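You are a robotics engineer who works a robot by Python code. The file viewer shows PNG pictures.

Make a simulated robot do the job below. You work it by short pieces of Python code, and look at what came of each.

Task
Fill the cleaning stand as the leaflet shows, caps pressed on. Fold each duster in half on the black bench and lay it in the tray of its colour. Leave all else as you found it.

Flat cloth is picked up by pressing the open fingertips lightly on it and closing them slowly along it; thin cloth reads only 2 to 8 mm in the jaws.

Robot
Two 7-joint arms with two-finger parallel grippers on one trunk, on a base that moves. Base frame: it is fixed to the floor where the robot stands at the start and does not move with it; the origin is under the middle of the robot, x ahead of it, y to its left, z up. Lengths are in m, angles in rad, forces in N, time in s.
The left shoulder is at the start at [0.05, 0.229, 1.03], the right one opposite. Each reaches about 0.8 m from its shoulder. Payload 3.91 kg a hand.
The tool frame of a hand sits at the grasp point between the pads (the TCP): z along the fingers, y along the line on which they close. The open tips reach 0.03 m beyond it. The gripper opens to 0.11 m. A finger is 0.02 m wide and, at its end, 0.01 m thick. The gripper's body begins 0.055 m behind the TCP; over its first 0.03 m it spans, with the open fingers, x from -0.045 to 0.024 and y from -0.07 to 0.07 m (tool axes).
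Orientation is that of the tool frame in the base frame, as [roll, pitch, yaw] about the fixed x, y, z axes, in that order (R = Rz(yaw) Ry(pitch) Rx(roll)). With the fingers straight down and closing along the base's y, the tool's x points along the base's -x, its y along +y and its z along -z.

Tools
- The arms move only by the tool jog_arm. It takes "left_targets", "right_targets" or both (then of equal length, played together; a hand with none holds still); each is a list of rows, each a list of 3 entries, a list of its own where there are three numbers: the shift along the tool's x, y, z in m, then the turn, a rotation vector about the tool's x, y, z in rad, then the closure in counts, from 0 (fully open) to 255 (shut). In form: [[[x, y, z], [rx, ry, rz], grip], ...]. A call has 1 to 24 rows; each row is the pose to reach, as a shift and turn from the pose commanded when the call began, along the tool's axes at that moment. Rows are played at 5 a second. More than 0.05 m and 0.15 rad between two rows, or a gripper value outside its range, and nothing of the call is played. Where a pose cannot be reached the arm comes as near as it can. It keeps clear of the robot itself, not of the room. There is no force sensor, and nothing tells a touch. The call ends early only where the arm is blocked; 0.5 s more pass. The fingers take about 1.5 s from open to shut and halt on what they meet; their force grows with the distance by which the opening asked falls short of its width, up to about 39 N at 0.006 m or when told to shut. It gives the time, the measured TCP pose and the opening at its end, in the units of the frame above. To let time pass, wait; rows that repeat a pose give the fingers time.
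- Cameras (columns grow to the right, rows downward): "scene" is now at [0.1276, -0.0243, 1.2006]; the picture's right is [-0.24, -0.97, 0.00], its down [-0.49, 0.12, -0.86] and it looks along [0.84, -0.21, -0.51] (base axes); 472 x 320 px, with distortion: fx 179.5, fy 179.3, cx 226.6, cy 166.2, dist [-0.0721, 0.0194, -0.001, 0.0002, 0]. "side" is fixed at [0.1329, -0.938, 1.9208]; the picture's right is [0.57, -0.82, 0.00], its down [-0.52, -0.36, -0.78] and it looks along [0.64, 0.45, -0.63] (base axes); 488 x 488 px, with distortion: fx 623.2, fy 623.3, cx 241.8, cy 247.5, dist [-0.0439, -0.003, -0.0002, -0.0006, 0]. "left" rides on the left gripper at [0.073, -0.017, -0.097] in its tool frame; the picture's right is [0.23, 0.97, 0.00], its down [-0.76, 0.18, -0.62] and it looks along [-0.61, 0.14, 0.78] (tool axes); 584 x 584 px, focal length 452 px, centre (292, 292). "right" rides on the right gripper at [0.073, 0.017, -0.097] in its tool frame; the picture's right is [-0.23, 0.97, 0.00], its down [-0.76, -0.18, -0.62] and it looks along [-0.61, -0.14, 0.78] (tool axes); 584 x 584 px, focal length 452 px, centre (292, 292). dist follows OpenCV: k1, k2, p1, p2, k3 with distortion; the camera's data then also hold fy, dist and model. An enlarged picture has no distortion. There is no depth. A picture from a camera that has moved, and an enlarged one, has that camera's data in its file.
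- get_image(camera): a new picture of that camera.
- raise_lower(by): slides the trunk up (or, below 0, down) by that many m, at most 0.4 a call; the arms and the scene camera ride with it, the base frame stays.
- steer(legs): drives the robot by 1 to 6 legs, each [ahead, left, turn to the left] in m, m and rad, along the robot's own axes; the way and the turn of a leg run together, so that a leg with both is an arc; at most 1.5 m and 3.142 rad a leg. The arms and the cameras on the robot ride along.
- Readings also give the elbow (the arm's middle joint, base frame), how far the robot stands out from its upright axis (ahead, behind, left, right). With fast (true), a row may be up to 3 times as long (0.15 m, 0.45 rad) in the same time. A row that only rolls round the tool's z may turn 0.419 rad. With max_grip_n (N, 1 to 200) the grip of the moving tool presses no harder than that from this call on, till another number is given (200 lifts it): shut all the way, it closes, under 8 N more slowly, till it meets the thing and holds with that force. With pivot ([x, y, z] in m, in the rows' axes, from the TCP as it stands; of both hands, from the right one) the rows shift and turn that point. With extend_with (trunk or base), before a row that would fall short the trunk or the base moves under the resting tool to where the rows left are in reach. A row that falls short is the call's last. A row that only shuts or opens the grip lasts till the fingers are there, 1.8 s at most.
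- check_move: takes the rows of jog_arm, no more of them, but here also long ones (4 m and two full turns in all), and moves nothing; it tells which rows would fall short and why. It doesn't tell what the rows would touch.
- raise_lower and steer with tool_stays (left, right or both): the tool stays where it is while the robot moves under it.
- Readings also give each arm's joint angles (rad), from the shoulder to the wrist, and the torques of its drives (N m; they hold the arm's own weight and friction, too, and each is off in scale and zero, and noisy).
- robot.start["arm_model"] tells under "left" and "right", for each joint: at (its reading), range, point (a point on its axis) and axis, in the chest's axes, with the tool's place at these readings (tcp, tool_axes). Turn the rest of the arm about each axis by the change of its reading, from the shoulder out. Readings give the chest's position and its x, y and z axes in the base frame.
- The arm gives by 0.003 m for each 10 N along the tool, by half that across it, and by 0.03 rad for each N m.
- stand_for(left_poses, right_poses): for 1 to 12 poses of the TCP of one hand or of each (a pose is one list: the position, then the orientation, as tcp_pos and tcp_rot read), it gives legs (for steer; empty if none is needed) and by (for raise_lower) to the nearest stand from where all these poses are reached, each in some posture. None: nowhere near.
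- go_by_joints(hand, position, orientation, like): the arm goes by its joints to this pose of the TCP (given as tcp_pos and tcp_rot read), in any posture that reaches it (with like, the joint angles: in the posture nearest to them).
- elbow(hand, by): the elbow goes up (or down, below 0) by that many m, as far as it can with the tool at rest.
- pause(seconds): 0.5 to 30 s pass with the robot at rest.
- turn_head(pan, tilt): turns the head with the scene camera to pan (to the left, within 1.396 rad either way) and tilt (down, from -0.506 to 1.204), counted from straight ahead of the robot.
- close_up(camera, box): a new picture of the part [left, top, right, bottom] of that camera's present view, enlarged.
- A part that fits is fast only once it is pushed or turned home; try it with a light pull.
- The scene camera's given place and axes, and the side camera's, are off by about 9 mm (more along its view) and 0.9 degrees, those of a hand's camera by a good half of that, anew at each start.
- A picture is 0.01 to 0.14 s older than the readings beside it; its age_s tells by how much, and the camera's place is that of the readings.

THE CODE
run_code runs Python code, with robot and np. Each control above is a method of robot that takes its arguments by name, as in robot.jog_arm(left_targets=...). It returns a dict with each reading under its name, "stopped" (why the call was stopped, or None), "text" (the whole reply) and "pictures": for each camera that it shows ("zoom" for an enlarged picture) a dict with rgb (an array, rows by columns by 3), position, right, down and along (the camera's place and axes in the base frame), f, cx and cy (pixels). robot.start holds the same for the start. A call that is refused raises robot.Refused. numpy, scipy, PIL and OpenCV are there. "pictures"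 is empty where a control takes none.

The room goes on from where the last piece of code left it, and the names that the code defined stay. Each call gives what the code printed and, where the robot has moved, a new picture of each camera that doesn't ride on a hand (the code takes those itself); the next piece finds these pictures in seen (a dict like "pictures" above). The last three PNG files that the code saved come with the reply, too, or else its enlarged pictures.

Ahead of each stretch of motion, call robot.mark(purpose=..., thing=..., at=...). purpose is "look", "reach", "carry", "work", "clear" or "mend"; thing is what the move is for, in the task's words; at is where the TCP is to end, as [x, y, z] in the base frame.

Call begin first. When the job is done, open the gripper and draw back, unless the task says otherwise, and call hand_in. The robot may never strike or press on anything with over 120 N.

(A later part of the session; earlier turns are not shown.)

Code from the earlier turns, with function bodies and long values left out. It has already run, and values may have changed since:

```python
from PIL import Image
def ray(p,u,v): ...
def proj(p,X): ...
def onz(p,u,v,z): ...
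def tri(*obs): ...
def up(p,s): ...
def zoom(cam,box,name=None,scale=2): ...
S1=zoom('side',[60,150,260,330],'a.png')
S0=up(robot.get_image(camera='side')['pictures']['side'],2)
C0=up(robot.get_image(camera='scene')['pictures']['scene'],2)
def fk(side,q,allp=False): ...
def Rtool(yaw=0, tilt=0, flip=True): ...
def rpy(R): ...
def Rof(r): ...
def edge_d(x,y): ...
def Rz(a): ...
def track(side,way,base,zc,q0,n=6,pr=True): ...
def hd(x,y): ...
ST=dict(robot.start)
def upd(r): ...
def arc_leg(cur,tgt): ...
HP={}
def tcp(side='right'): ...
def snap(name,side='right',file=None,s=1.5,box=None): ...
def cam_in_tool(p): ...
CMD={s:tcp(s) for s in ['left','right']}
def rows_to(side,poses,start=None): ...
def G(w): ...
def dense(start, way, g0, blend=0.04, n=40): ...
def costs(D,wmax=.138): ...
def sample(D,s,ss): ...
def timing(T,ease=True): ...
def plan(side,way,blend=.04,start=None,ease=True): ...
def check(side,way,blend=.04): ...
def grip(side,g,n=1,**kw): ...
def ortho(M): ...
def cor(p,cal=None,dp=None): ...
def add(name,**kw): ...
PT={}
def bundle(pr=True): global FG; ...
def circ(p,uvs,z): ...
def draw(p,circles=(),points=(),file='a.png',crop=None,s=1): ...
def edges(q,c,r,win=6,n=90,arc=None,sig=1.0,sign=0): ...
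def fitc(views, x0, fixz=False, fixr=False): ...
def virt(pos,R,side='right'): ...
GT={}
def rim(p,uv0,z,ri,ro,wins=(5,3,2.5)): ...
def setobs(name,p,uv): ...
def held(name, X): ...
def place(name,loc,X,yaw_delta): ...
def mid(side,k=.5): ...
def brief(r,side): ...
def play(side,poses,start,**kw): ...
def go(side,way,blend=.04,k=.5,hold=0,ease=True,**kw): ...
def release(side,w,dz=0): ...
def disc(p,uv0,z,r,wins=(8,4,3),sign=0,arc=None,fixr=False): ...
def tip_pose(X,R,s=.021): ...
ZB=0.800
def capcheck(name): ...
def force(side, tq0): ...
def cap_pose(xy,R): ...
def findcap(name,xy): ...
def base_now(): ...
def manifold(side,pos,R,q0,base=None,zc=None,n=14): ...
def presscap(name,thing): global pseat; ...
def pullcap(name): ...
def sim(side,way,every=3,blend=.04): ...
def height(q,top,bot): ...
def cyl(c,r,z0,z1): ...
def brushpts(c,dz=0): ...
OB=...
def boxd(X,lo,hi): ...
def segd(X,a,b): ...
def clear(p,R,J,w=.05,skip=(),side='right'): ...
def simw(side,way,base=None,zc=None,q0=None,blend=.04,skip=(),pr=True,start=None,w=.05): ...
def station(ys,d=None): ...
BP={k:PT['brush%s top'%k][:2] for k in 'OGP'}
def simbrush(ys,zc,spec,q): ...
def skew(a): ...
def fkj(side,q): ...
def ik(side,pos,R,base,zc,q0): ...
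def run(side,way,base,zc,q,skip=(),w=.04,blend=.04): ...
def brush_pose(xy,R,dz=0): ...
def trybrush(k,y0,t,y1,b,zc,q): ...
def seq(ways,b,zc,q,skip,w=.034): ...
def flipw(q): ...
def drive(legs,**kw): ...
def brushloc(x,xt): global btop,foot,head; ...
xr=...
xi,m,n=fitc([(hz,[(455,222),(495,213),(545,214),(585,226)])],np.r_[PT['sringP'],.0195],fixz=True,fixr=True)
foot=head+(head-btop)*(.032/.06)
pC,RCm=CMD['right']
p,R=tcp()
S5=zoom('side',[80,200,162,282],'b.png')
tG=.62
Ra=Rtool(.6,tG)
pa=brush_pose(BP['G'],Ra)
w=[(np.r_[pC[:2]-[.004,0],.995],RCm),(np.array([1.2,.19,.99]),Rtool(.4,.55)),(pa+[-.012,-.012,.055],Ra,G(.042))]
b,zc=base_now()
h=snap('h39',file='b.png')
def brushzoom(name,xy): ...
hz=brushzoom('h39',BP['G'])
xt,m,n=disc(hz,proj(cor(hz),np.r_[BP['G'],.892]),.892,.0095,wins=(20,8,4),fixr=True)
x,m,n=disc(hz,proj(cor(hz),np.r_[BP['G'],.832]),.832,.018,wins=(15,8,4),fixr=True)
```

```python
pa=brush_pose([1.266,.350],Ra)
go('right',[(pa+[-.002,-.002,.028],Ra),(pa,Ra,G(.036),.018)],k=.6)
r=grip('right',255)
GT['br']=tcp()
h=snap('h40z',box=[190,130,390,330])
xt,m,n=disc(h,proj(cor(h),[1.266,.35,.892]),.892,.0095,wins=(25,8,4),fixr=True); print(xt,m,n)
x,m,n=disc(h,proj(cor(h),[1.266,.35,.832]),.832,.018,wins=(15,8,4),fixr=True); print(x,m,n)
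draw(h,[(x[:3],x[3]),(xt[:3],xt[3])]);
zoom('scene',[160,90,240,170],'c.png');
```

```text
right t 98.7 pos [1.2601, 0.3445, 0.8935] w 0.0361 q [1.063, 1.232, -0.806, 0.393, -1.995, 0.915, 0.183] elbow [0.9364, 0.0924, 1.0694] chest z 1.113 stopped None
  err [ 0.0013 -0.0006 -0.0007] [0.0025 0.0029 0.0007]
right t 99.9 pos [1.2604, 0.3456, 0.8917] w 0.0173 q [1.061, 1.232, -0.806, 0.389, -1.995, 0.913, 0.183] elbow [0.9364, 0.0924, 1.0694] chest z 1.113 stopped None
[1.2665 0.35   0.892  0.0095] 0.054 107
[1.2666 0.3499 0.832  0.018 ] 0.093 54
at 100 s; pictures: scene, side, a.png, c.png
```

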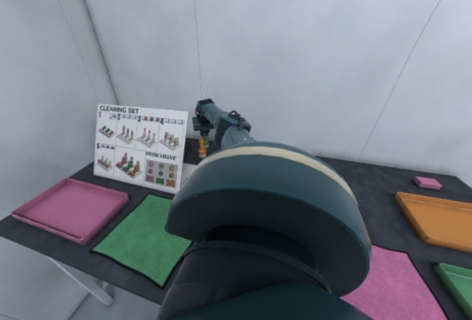

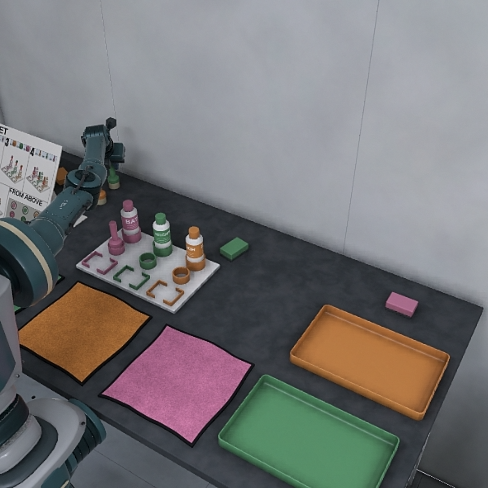

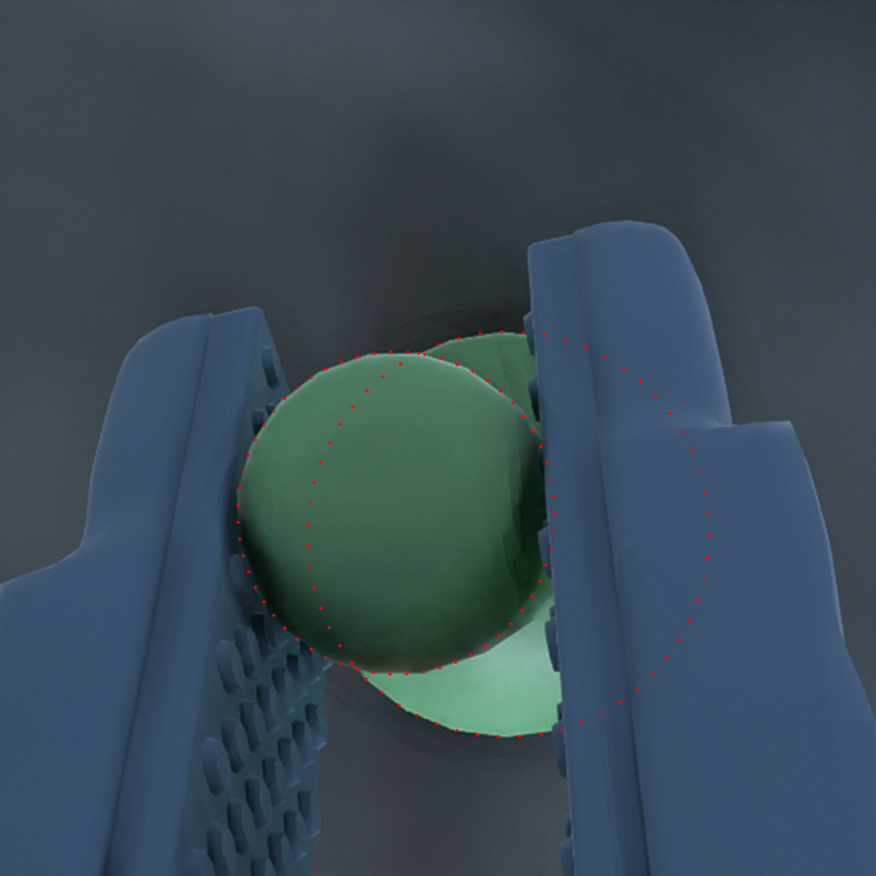

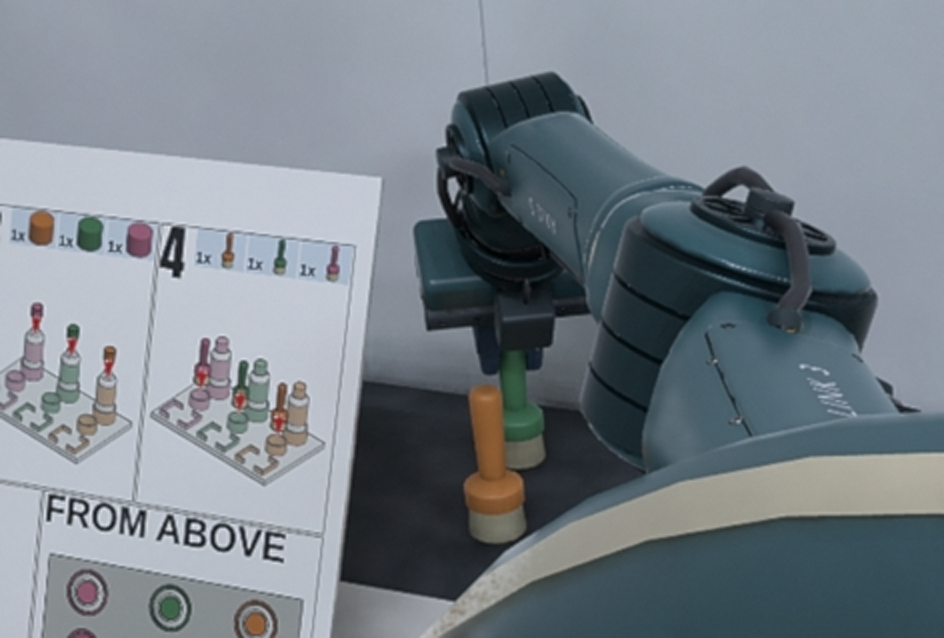

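```python
brushloc(x,xt); foot=head+(head-btop)*(.032/.06)
tgt=np.r_[PT['sringG'][:2]+[.0005,.0008],.844]
p1,R1=place('br',foot,tgt,-1.25); p0=tcp()[0]
w=[(p0+[-.002,-.008,.065],Ra),(np.array([1.23,.2,1.035]),Rtool(.3,tG)),(np.array([1.13,.06,1.048]),Rtool(-.3,tG)),(p1+[-.008,.012,.105],R1),(p1+[0,0,.02],R1),(p1,R1,None,.02)]
t=check('right',w+[(p1-[0,0,.033],R1)])
b,zc=base_now(); seq([w,[(p1-[0,0,.033],R1)]],b,zc,np.array(ST['right_joint angles']),['brushG'],w=.02)
def hangclear(side,way,loc,r,blend,skip):
    m=9
    D=dense(tcp(side),way,0,blend,n=10)
    for p,R,_,_ in D:
        for k,X in OB.items():
            if k not in skip: m=min(m,segd(X,p+R@loc[0],p+R@loc[1])-r)
    return m
bl=[.04,.06,.06,.025,.01]
print(hangclear('right',w,(foot+(head-foot)*.5,head),.024,bl,['brushG']))
```

```text
16 every row is in reach
   [1.028 0.001 0.936] [ 0.96  2.38 -1.46  2.23 -1.93  1.43  2.3 ] elb [ 0.9  -0.19  1.24] m 0.09  {'leaflet': (0.045, 'fore'), 'bottles': (0.015, 'fing'), 'wall': (0.034, 'cam')}
   [1.028 0.001 0.903] [ 0.96  2.32 -1.56  2.22 -2.    1.38  2.37] elb [ 0.91 -0.18  1.23] m 0.25  {'bottles': (0.013, 'fing'), 'brushP': (0.024, 'rail')}
0.01751243732922953
at 100 s; pictures: scene, side
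```

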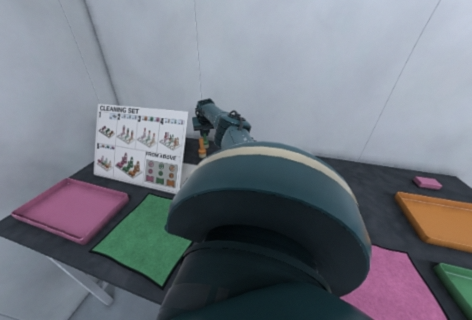

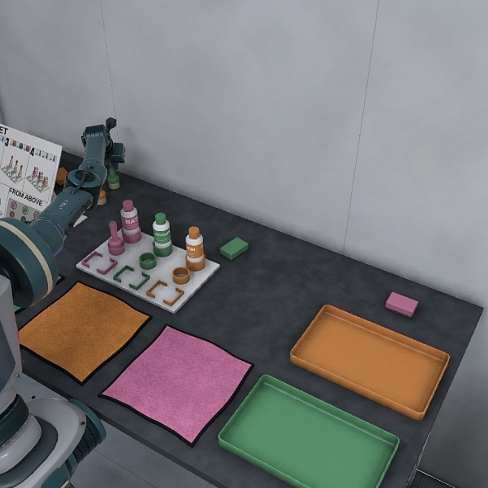

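```python
robot.mark(purpose='carry',thing='green brush',at=(p1-[0,0,.031]).tolist())
go('right',w,blend=bl)
def brushhover(name,k):
    h=snap(name,box=[190,130,390,330]); p,R=tcp(); print('foot',p+R@foot,tgt)
    draw(h,[(p+R@head,.018),(p+R@btop,.0095),(np.r_[tgt[:2],.8367],.0228)],file='a.png')
    uv=proj(cor(S1),PT['sring'+k]); c=proj(cor(S0),PT['sring'+k]+[0,0,.01])/2
    s=zoom('side',[int(c[0]-41),int(c[1]-41),int(c[0]+41),int(c[1]+41)]); u,v=proj(cor(s),PT['sring'+k]+[0,0,.01]).astype(int)
    draw(s,[(p+R@foot,.018),(np.r_[tgt[:2],.8367],.0228)],file='b.png',crop=[u-160,v-190,u+160,v+170],s=2.5)
    hh=snap(name+'w'); draw(hh,[(PT['sring'+j]+[.0005,.0008,0],.0228) for j in 'OGP']+[(PT['ring'+j]+[.0005,.0008,0],.0268) for j in 'OGP'],file='c.png')
    return h
h=brushhover('h41z','G')
```

```text
right t 103.5 pos [1.0272, -0.0006, 0.9363] w 0.0172 q [0.99, 2.391, -1.466, 2.241, -1.93, 1.452, 2.286] elbow [0.8971, -0.1949, 1.2316] chest z 1.111 stopped None
  err [-0.0008 -0.0018  0.0006] [-0.0002  0.0027  0.0007]
foot [ 1.0329 -0.0052  0.8446] [ 1.0339 -0.0035  0.844 ]
at 104 s; pictures: scene, side, a.png, b.png, c.png
```

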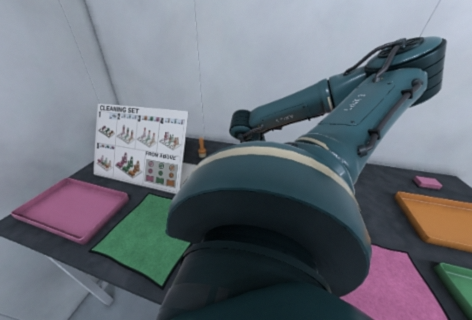

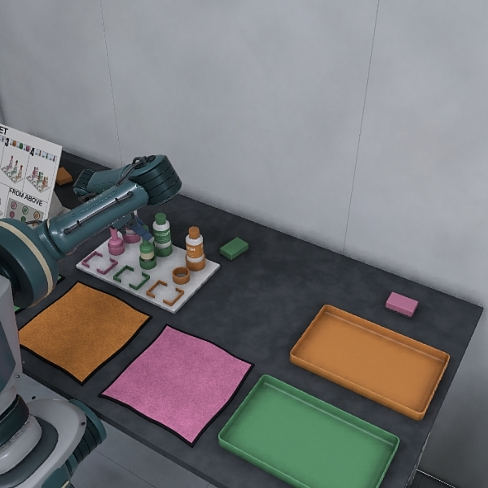

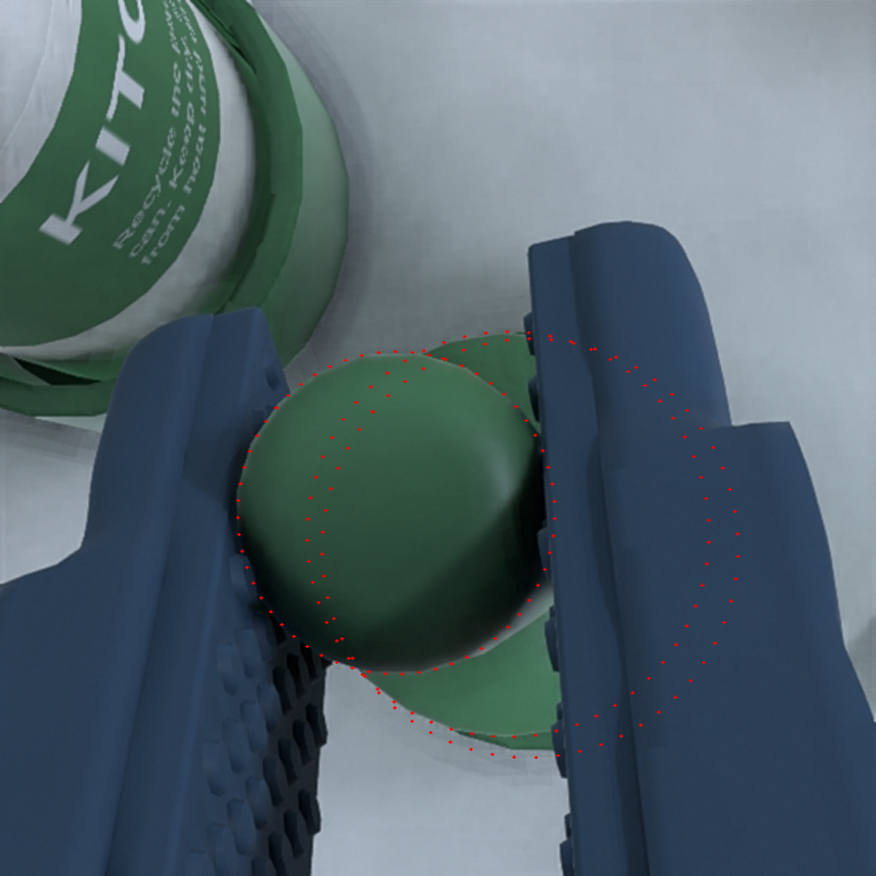

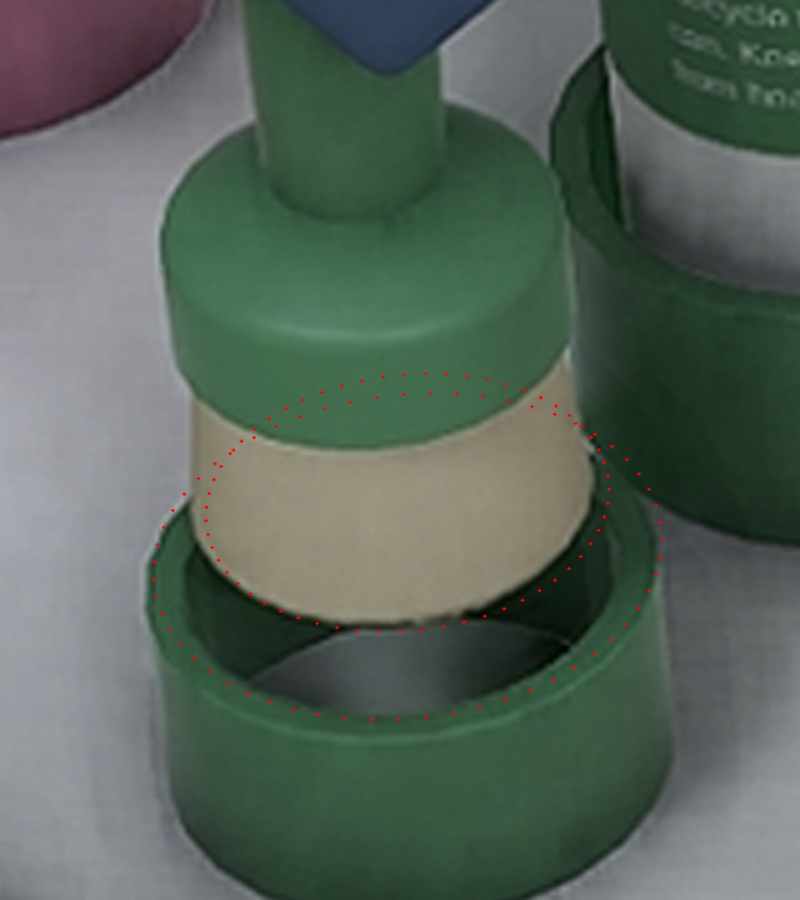

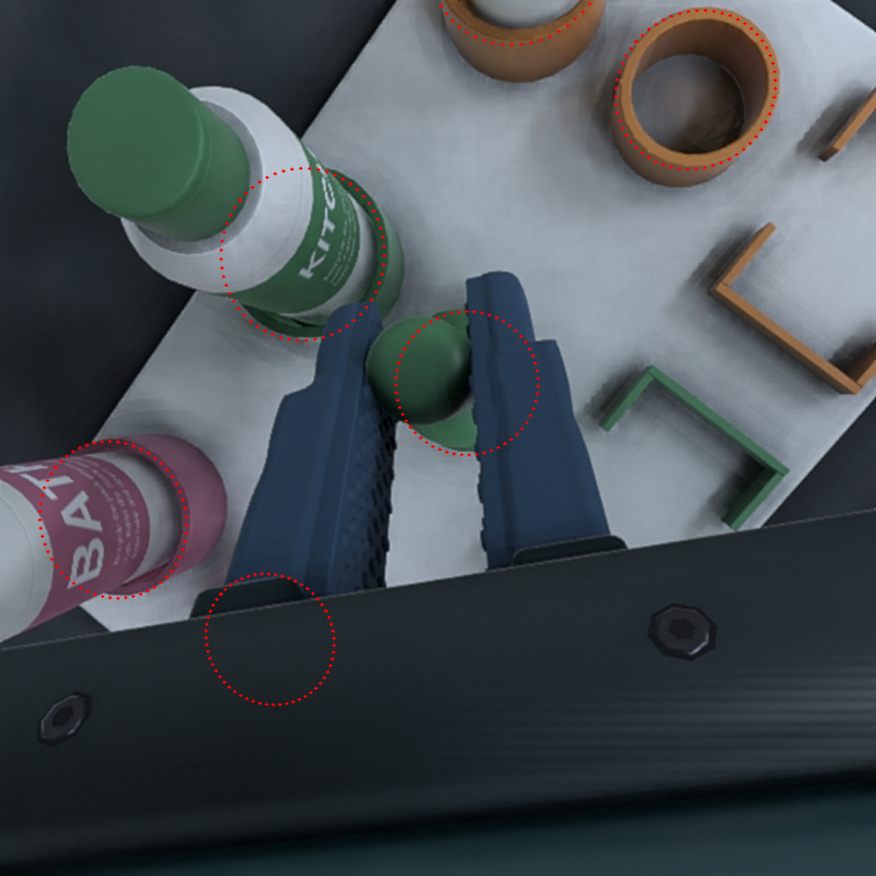

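```python
pC,RCm=CMD['right']; d=np.array([.0018,.0005,0])
go('right',[(pC+d+[0,0,-.005],RCm,None,.004),(pC+d+[0,0,-.0315],RCm,None,.008)],blend=.001,k=0)
h=snap('h42z',box=[190,130,390,330]); p,R=tcp(); print('foot',p+R@foot)
draw(h,[(p+R@head,.018),(p+R@btop,.0095)],file='a.png')
S5=zoom('side',[107,215,189,297],'b.png')
OB['brushG']=brushpts(PT['sringG'],.0125)
Ra=Rtool(1.0,.5); pa=brush_pose(BP['O'],Ra)
w=[(np.r_[pC[:2]-[.002,0],1.0],RCm),(np.array([1.17,.13,.995]),Rtool(.5,.5)),(pa+[.002,-.015,.05],Ra,G(.042))]
check('right',w+[(pa,Ra)])
b,zc=base_now(); seq([w,[(pa,Ra)]],b,zc,np.array(ST['right_joint angles']),['brushO'],w=.036)
Ra=Rtool(1.25,.5); pa=brush_pose(BP['O'],Ra)
w=[(np.r_[pC[:2]-[.002,0],1.0],RCm),(np.array([1.17,.13,.995]),Rtool(.5,.5)),(pa+[.002,-.015,.05],Ra,G(.042))]
check('right',w+[(pa,Ra)])
seq([w,[(pa,Ra)]],b,zc,np.array(ST['right_joint angles']),['brushO'],w=.036)
```

```text
right t 105.0 pos [1.0286, 0.0011, 0.9076] w 0.0172 q [0.998, 2.332, -1.564, 2.22, -2.004, 1.407, 2.347] elbow [0.9056, -0.1829, 1.2179] chest z 1.1118 stopped None
  err [-0.0012 -0.0006  0.0034] [-0.0001  0.0001  0.0029]
foot [ 1.0346 -0.0035  0.8159]
16 every row is in reach
   [1.177 0.302 0.945] [ 1.17  1.7  -1.25  1.12 -1.53  1.02  0.08] elb [ 0.97 -0.03  1.13] m 0.10  {'leaflet': (0.048, 'rail'), 'bottles': (0.018, 'fing'), 'brushG': (0.014, 'fing')}
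   [1.175 0.317 0.895] [ 1.11  1.63 -1.34  1.06 -1.48  0.89  0.08] elb [ 0.97 -0.01  1.12] m 0.90  {'leaflet': (0.047, 'fore')}
18 every row is in reach
   [1.179 0.301 0.945] [ 1.25  1.68 -1.31  1.01 -1.36  1.06 -0.31] elb [ 0.97 -0.02  1.12] m 0.10  {'bottles': (0.018, 'fing'), 'brushG': (0.013, 'fing')}
   [1.177 0.316 0.895] [ 1.19  1.61 -1.41  0.95 -1.26  0.92 -0.34] elb [ 0.97 -0.    1.11] m 0.92  {}
at 105 s; pictures: scene, side, a.png, b.png
```

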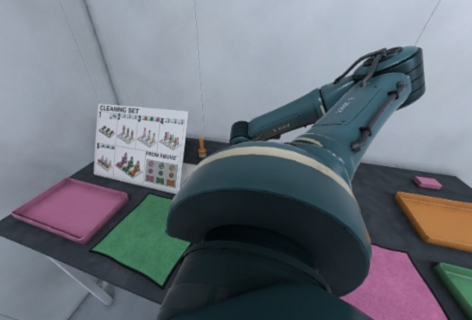

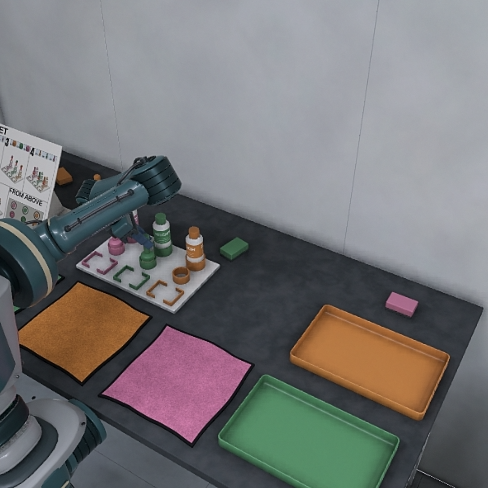

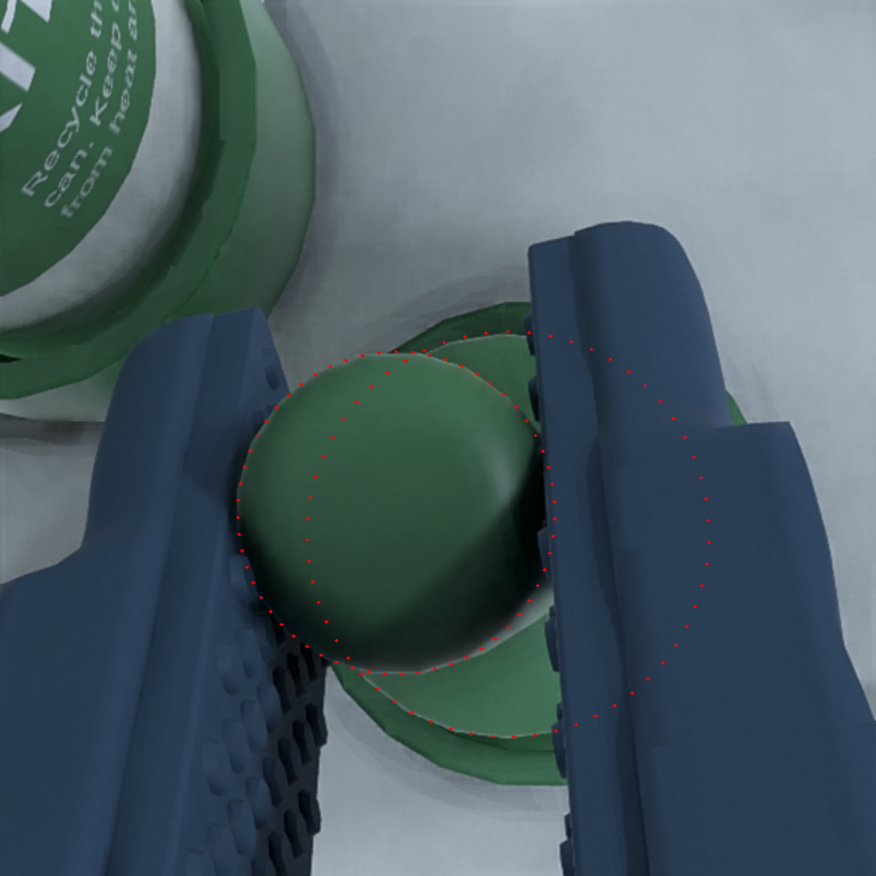

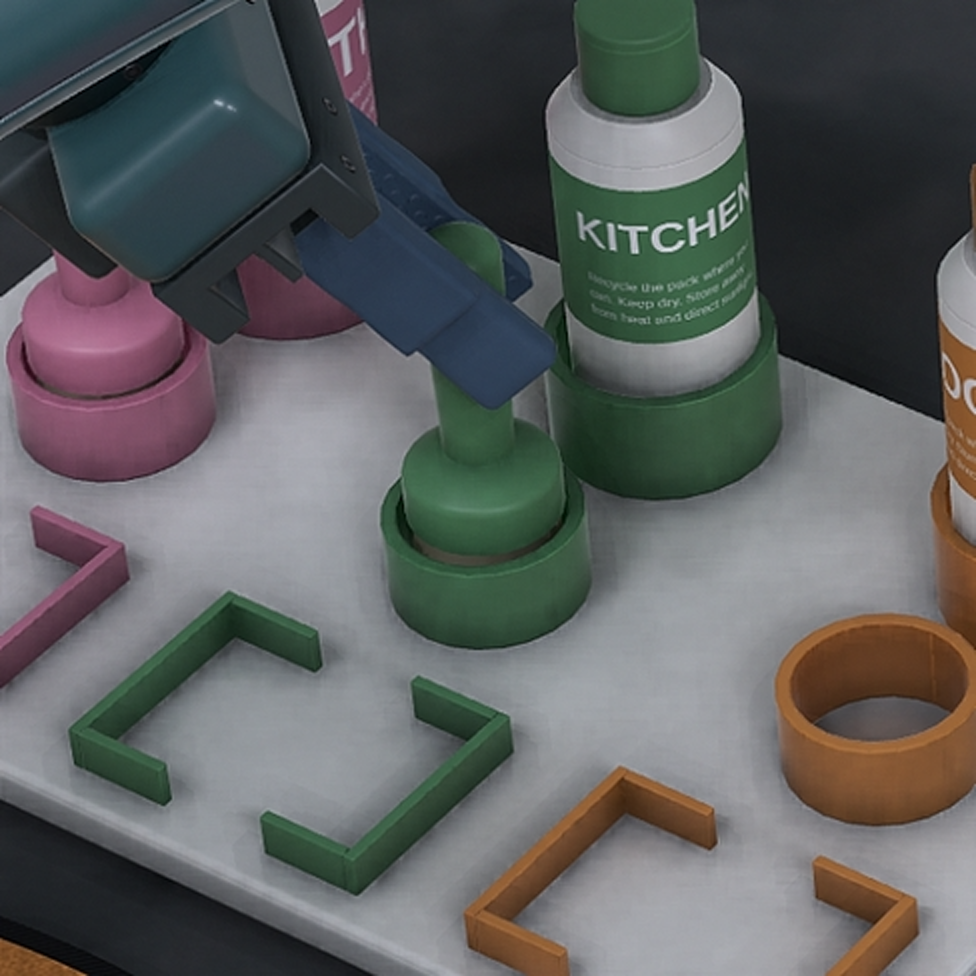

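```python
release('right',.034,-.0018)
Ra=Rtool(1.1,.5); pa=brush_pose(BP['O'],Ra)
w=[(np.r_[pC[:2]-[.002,0],1.0],RCm),(np.array([1.17,.13,.995]),Rtool(.45,.5)),(pa+[.0,-.015,.05],Ra,G(.042))]
robot.mark(purpose='reach',thing='orange brush',at=pa.tolist())
go('right',w)
h=snap('h43',file='b.png')
hz=brushzoom('h43',BP['O'])
xt,m,n=disc(hz,proj(cor(hz),np.r_[BP['O'],.892]),.892,.0095,wins=(20,8,4),fixr=True); print(xt,m,n)
x,m,n=disc(hz,proj(cor(hz),np.r_[BP['O'],.832]),.832,.018,wins=(15,8,4),fixr=True); print(x,m,n)
draw(hz,[(x[:3],x[3]),(xt[:3],xt[3])]);
```

```text
right t 105.8 pos [1.0296, 0.001, 0.9025] w 0.0344 q [0.997, 2.323, -1.573, 2.217, -2.014, 1.403, 2.358] elbow [0.9084, -0.1819, 1.2189] chest z 1.1119 stopped None
  err [-0.0002 -0.0007  0.0001] [-0.002   0.0003 -0.0003]
right t 109.4 pos [1.1762, 0.3011, 0.947] w 0.0442 q [1.143, 1.696, -1.23, 1.087, -1.447, 1.023, -0.077] elbow [0.9682, -0.0295, 1.1272] chest z 1.1124 stopped None
  err [ 0.0002 -0.0003  0.0018] [-0.0007  0.0009  0.0023]
[1.1785 0.3229 0.892  0.0095] 0.041 109
[1.179  0.3227 0.832  0.018 ] 0.072 89
at 109 s; pictures: scene, side, b.png, a.png
```

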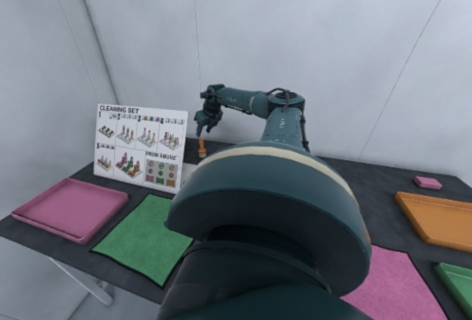

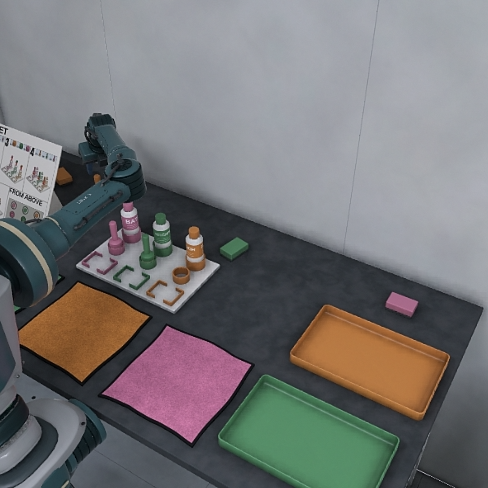

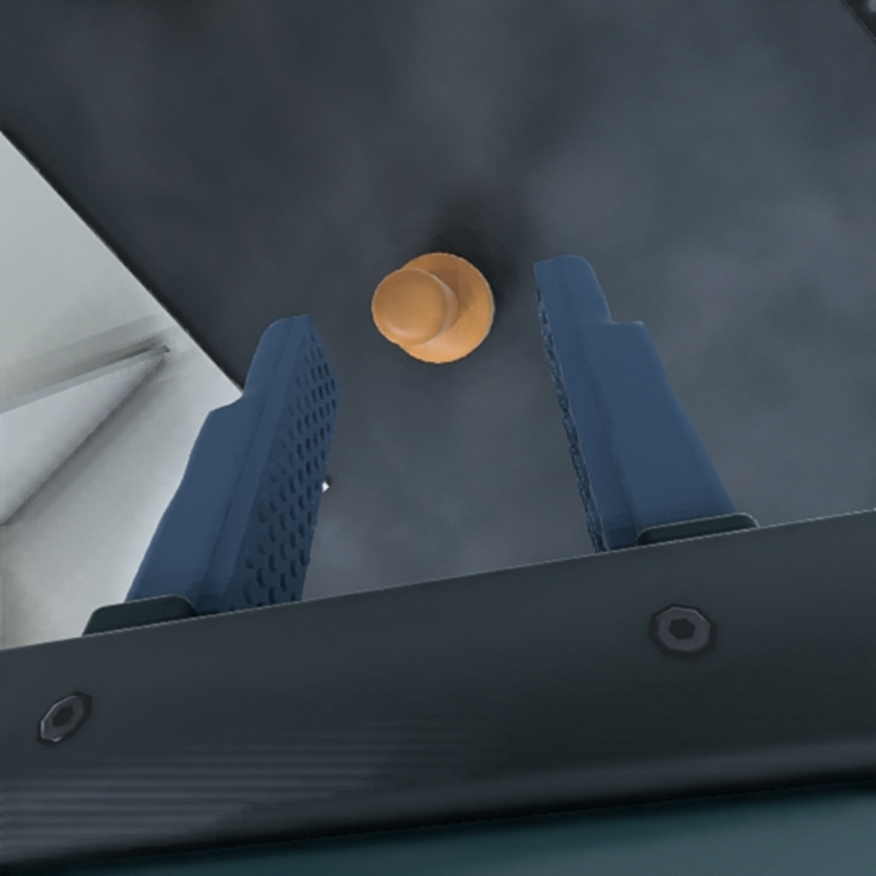

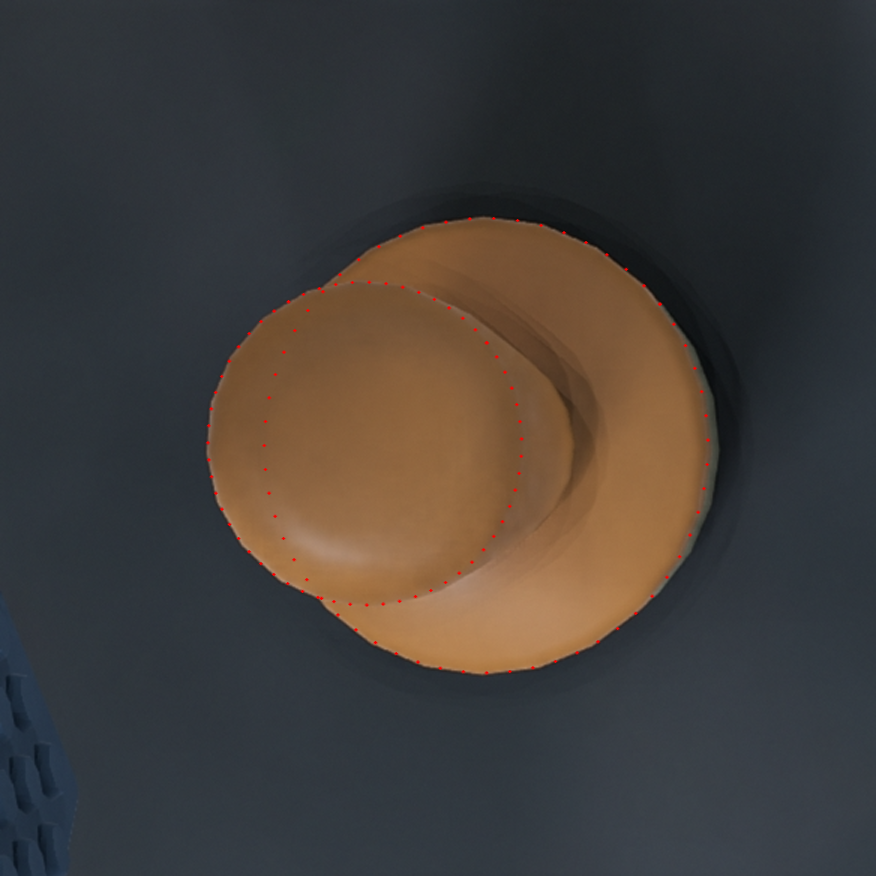

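```python
pa=brush_pose([1.179,.3228],Ra)
go('right',[(pa+[0,-.002,.025],Ra),(pa,Ra,G(.036),.018)],k=.6)
r=grip('right',255)
GT['br']=tcp()
h=snap('h44z',box=[190,130,390,330])
xt,m,n=disc(h,proj(cor(h),[1.179,.3228,.892]),.892,.0095,wins=(25,8,4),fixr=True); print(xt,m,n)
x,m,n=disc(h,proj(cor(h),[1.179,.3228,.832]),.832,.018,wins=(15,8,4),fixr=True); print(x,m,n)
draw(h,[(x[:3],x[3]),(xt[:3],xt[3])]);
brushloc(x,xt); foot=head+(head-btop)*(.032/.06)
b,zc=base_now(); b3,m3=station(-.42); print(b3,m3, 'leg',onz(cor(C0),628,506,0))
p0=tcp()[0]
w0=[(p0+[.008,-.008,.06],Ra),(np.array([1.205,.27,.975]),Rtool(.8,.5))]
q=seq([w0],b,zc,np.array(ST['right_joint angles']),['brushO'],w=.02)
tgt=np.r_[PT['sringO'][:2]+[.0007,.0003],.844]
p1,R1=place('br',foot,tgt,-.75)
w=[(np.array([1.12,-.195,.972]),Rtool(.55,.5)),(np.array([1.03,-.175,.966]),R1),(p1+[0,0,.02],R1),(p1,R1,None,.02)]
q=seq([w,[(p1-[0,0,.033],R1)]],b3,zc,q,['brushO'],w=.03)
OB['brushO']=brushpts(PT['sringO'],.0125)
SY=0.063
def sponge_pose(xy,R,zbot,depth=.013):
    # lowest finger corner 'depth' under the top; middle of the tip edge over the sponge's middle
    t=np.arccos(-R[2,2]); hd=R[:2,2]/np.linalg.norm(R[:2,2])
    z=zbot+.025-depth+.03*np.cos(t)+.01*np.sin(t)
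    return np.r_[np.array(xy)-hd*(.03*np.sin(t)-.003),z]
FR={'O':np.array([.9704,-.118]),'G':np.array([.9635,-.0085]),'P':np.array([.9565,.1012])}
Ra2,Rb2=Rtool(1.43,.3),Rtool(SY,.3); s0=sponge_pose([1.218,-.157],Ra2,ZB); s1=sponge_pose(FR['G'],Rb2,.8125)
q=seq([[(p1+[0,0,.06],R1),(np.array([1.2,-.18,.985]),Rtool(1.2,.35)),(s0+[0,0,.06],Ra2),(s0,Ra2)],[(s0+[0,0,.05],Ra2),(np.array([1.13,-.23,.9]),Rtool(.9,.3)),(np.array([.96,-.2,.9]),Rtool(.3,.3)),(s1+[-.005,0,.045],Rb2),(s1,Rb2)]],b3,zc,q,[],w=.088)
Ra2,Rb2=Rtool(.09,.45),Rtool(SY,.45); s0=sponge_pose([1.2856,-.628],Ra2,ZB); s2=sponge_pose(FR['P'],Rb2,.8125)
q=seq([[(s1+[-.005,0,.06],Rtool(SY,.3)),(np.array([.98,-.2,.93]),Rtool(SY,.3)),(np.array([1.22,-.35,.93]),Rtool(SY,.35)),(s0+[0,0,.05],Ra2),(s0,Ra2)],[(s0+[0,0,.05],Ra2),(np.array([1.22,-.35,.92]),Ra2),(np.array([.95,-.19,.92]),Rb2),(s2+[-.005,0,.045],Rb2),(s2,Rb2)]],b3,zc,q,[],w=.088)
```

```text
right t 110.3 pos [1.1755, 0.3173, 0.8957] w 0.0364 q [1.073, 1.625, -1.312, 1.03, -1.384, 0.881, -0.075] elbow [0.9698, -0.0081, 1.1155] chest z 1.1115 stopped None
  err [-0.0002  0.0009  0.0005] [ 0.0032  0.0019 -0.0053]
right t 111.4 pos [1.1766, 0.3168, 0.8942] w 0.0176 q [1.072, 1.627, -1.312, 1.03, -1.382, 0.88, -0.079] elbow [0.9666, -0.008, 1.1154] chest z 1.1114 stopped None
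[1.1795 0.3231 0.892  0.0095] 0.064 111
[1.179  0.3236 0.832  0.018 ] 0.133 39
[np.float64(0.4598632764689794), np.float64(-0.4859529669203258), np.float64(1.6410564253420987)] -0.3855040924561782 leg [ 0.6984 -0.8083  0.    ]
   [1.205 0.27  0.975] [ 1.14  1.74 -1.15  1.1  -1.62  1.11  0.25] elb [ 0.97 -0.04  1.13] m 0.83  {}
   [ 1.035 -0.118  0.938] [ 0.99  1.82 -1.13  1.94 -1.99  1.37  1.53] elb [ 0.99 -0.44  1.15] m 0.45  {'bottles': (0.025, 'fing')}
   [ 1.035 -0.118  0.905] [ 0.96  1.8  -1.19  1.93 -2.04  1.29  1.59] elb [ 0.99 -0.44  1.15] m 0.59  {'bottles': (0.024, 'fing')}
   [ 1.217 -0.163  0.844] [ 1.16  1.67 -1.63  0.88 -1.02  1.01 -0.73] elb [ 1.   -0.41  1.11] m 0.54  {'bottles': (0.021, 'fing'), 'brushO': (0.036, 'fing'), 'brushG': (0.044, 'fing')}
   [ 0.958 -0.009  0.856] [ 0.96  1.27 -1.03  1.53 -2.03  1.58  1.8 ] elb [ 0.97 -0.3   1.06] m 0.31  {'bottles': (0.026, 'fing'), 'brushO': (0.029, 'fing'), 'brushG': (0.048, 'cam')}
   [ 1.276 -0.629  0.843] [ 1.61  2.49 -1.93  0.95 -1.39  0.84 -0.01] elb [ 0.9  -0.64  1.1 ] m 0.05  {'brushO': (0.035, 'fing')}
   [0.946 0.101 0.856] [ 1.16  0.86 -1.08  1.02 -2.33  1.61  1.66] elb [ 0.89 -0.2   1.03] m 0.05  {'brushO': (0.04, 'fing')}
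at 111 s; pictures: scene, side, a.png
```

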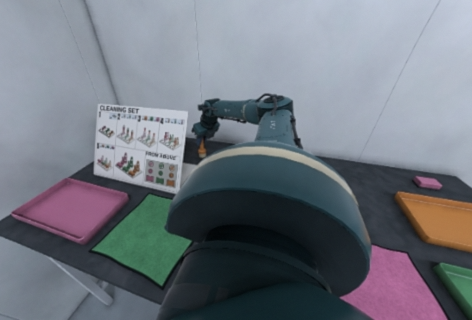

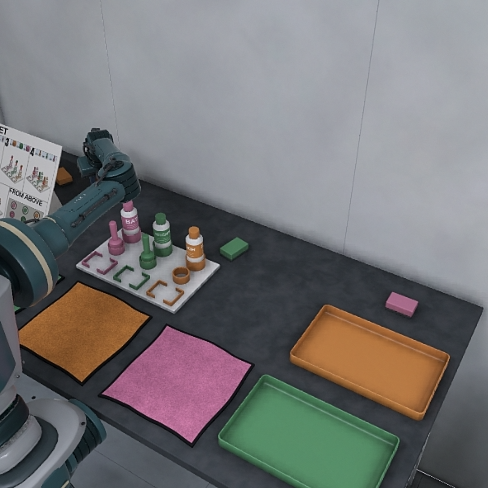

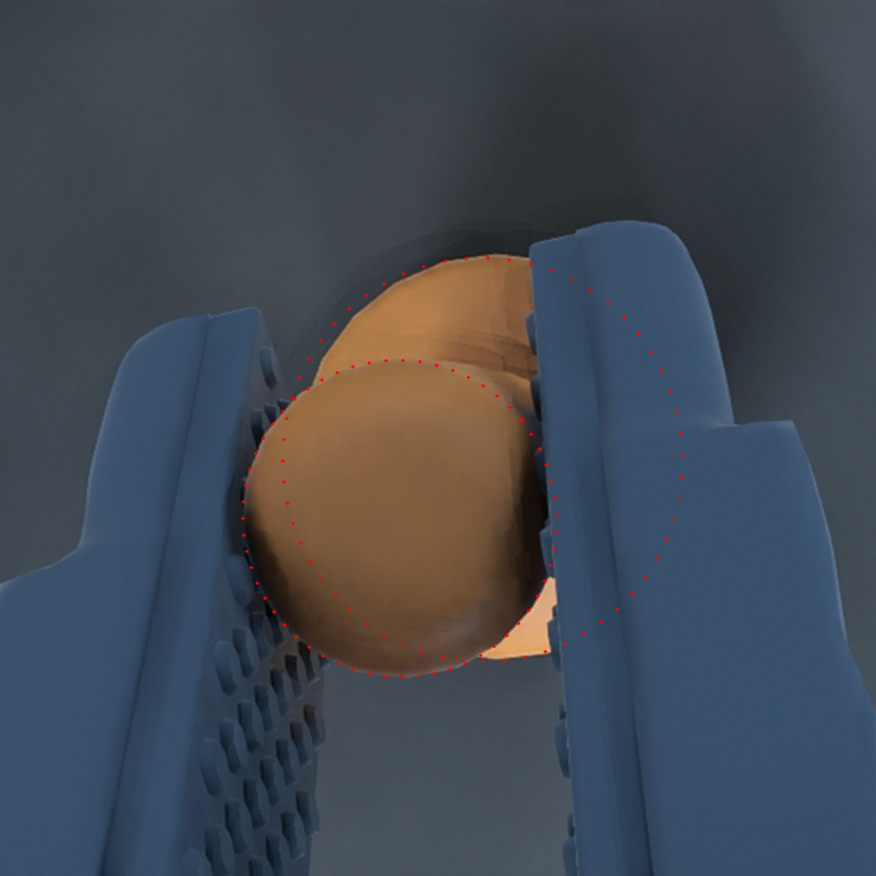

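```python
x,m,n=fitc([(h,[(315,380),(322,358),(352,317),(400,280),(450,260),(497,254),(528,258),(490,658),(520,659),(548,654)])],[1.179,.323,.832,.018],fixz=True,fixr=True); print(x,m)
brushloc(x,xt); foot=head+(head-btop)*(.032/.06)
p1,R1=place('br',foot,tgt,-.75)
robot.mark(purpose='carry',thing='orange brush',at=(p1-[0,0,.031]).tolist())
go('right',w0)
r=drive([[-0.385,0,0]])
snap('h45',file='d.png')
w=[(np.array([1.12,-.195,.972]),Rtool(.55,.5)),(np.array([1.03,-.175,.966]),R1),(p1+[0,0,.02],R1),(p1,R1,None,.02)]
bl=[.05,.035,.015]
print(hangclear('right',w,(foot+(head-foot)*.5,head),.024,bl,['brushO']))
t=check('right',w+[(p1-[0,0,.033],R1)])
if 'every' in t:
    go('right',w,blend=bl,k=1)
    h=brushhover('h46z','O')
```

```text
[1.1802 0.3229 0.832  0.018 ] 0.067
right t 112.8 pos [1.2032, 0.2695, 0.9745] w 0.0176 q [1.166, 1.74, -1.169, 1.101, -1.621, 1.11, 0.239] elbow [0.9683, -0.0401, 1.1319] chest z 1.1105 stopped None
  err [-0.0018 -0.0005 -0.0005] [0.0049 0.0021 0.0037]
base [ 0.46   -0.4816  1.6411] edge 0.173 None
right t 115.5 pos [1.2315, -0.111, 0.9743] w 0.0176 q [1.166, 1.738, -1.169, 1.101, -1.621, 1.11, 0.237] elbow [0.9941, -0.4229, 1.1292] chest z 1.1102 stopped None
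0.019571525182794557
9 every row is in reach
right t 117.6 pos [1.033, -0.1145, 0.9365] w 0.0176 q [1.007, 1.819, -1.14, 1.941, -1.997, 1.374, 1.536] elbow [0.9914, -0.4396, 1.1504] chest z 1.111 stopped None
  err [-0.001   0.001  -0.0017] [-0.0008 -0.0003 -0.0025]
foot [ 1.0399 -0.1129  0.8423] [ 1.0409 -0.1139  0.844 ]
at 118 s; pictures: scene, side, a.png, b.png, c.png
```

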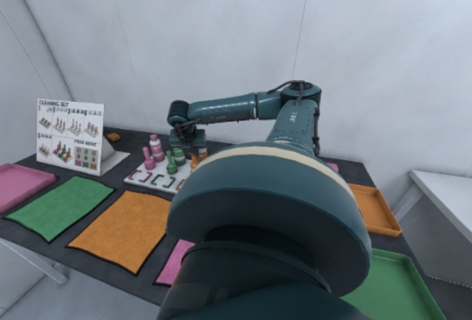

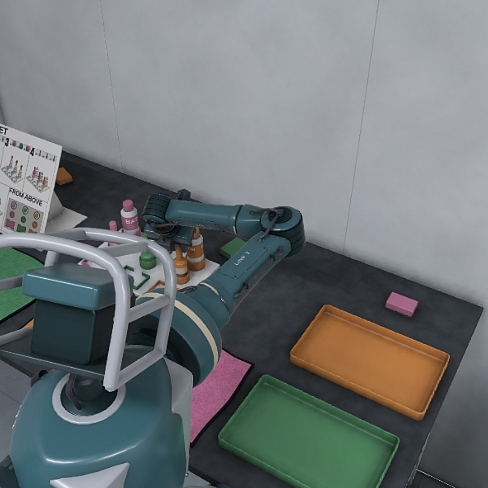

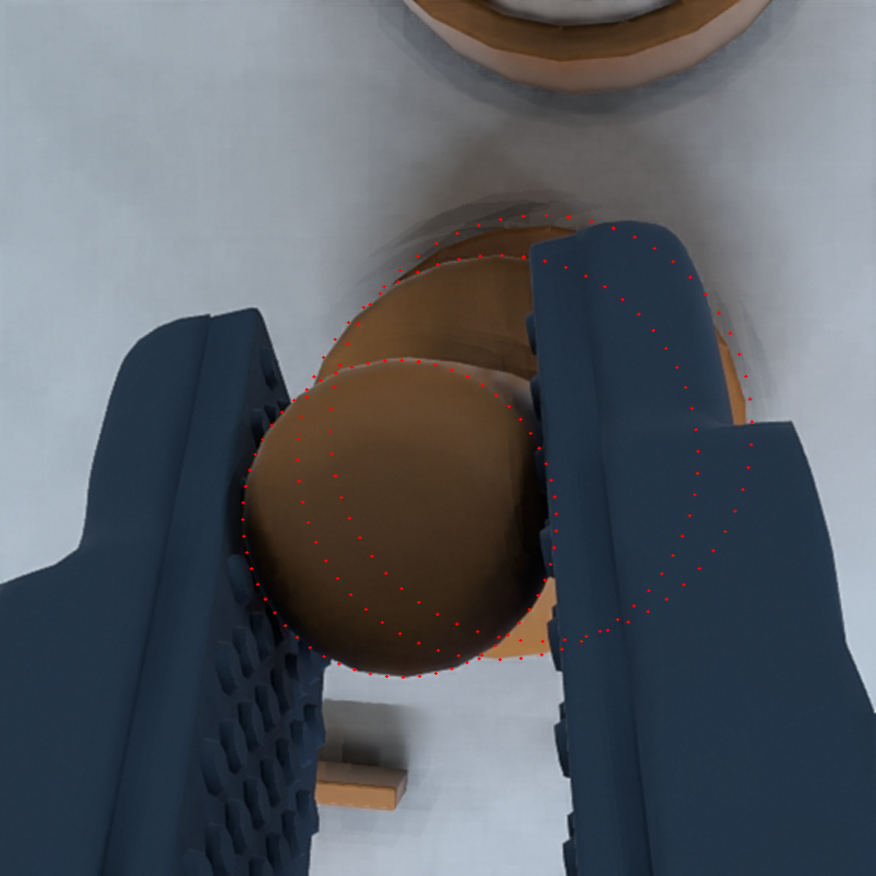

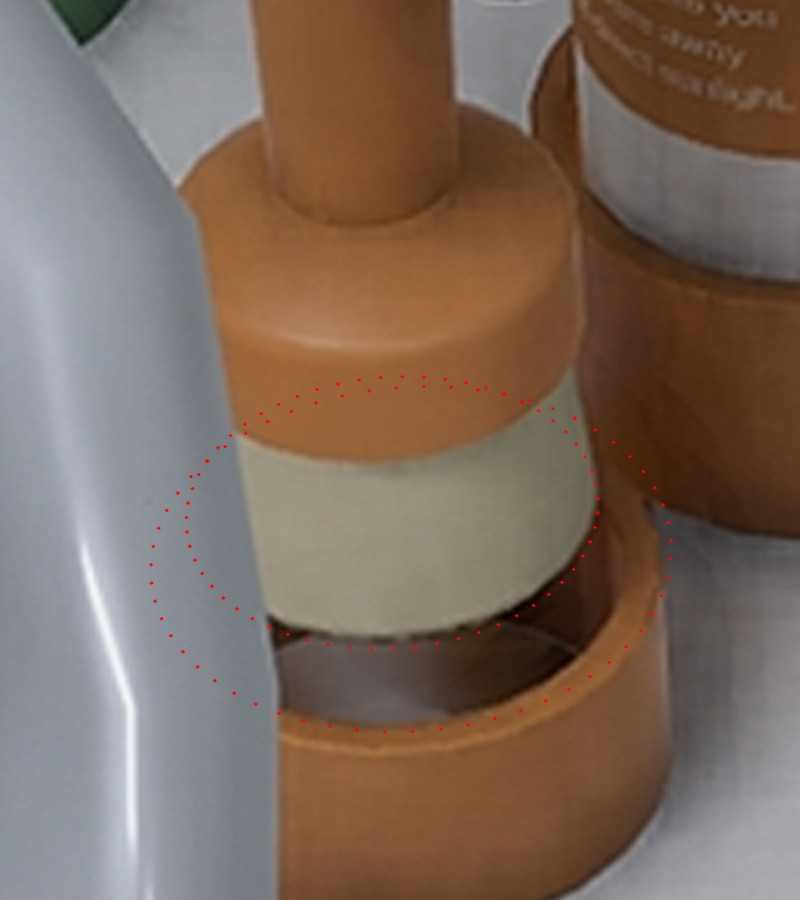

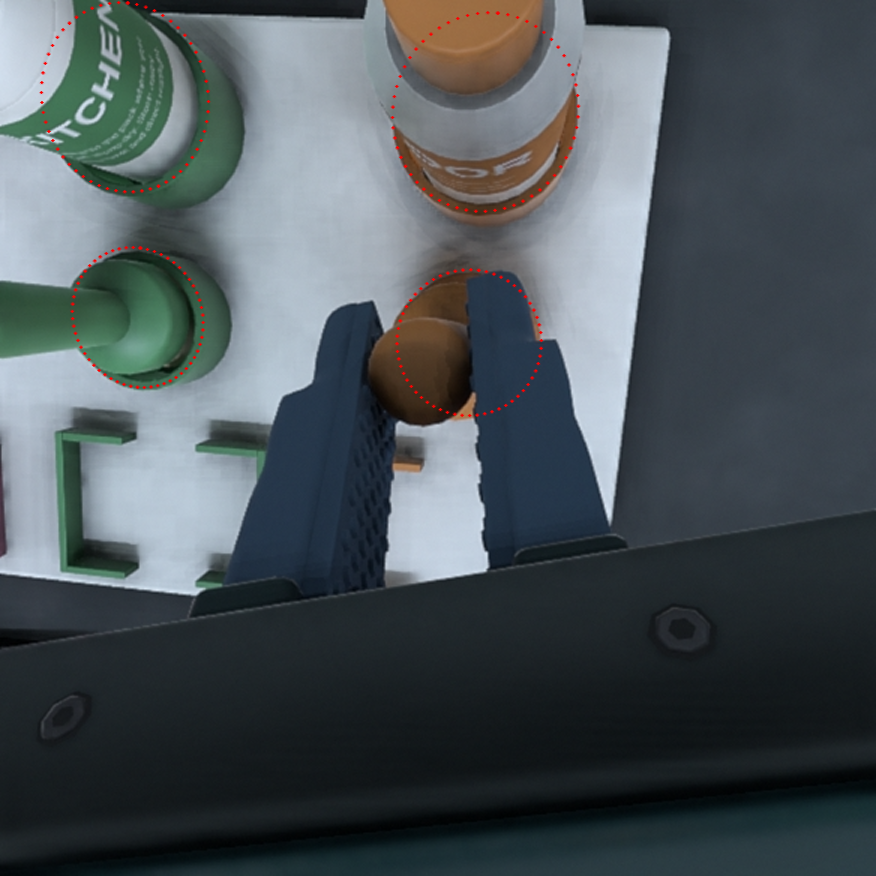

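```python
pC,RCm=CMD['right']; d=np.array([-.0001,-.0008,0])
go('right',[(pC+d+[0,0,-.004],RCm,None,.004),(pC+d+[0,0,-.0305],RCm,None,.008)],blend=.001,k=0)
h=snap('h47z',box=[190,130,390,330]); p,R=tcp(); print('foot',p+R@foot)
draw(h,[(p+R@head,.018),(p+R@btop,.0095)],file='a.png')
Image.fromarray(HP['h45']['rgb']).save('b.png')
```

```text
right t 118.9 pos [1.0349, -0.1154, 0.9088] w 0.0176 q [0.969, 1.805, -1.196, 1.934, -2.039, 1.3, 1.585] elbow [0.9938, -0.4365, 1.1509] chest z 1.111 stopped None
  err [0.001  0.0009 0.0011] [-0.0002 -0.0022 -0.0025]
foot [ 1.042  -0.1138  0.8146]
at 119 s; pictures: scene, side, a.png, b.png
```

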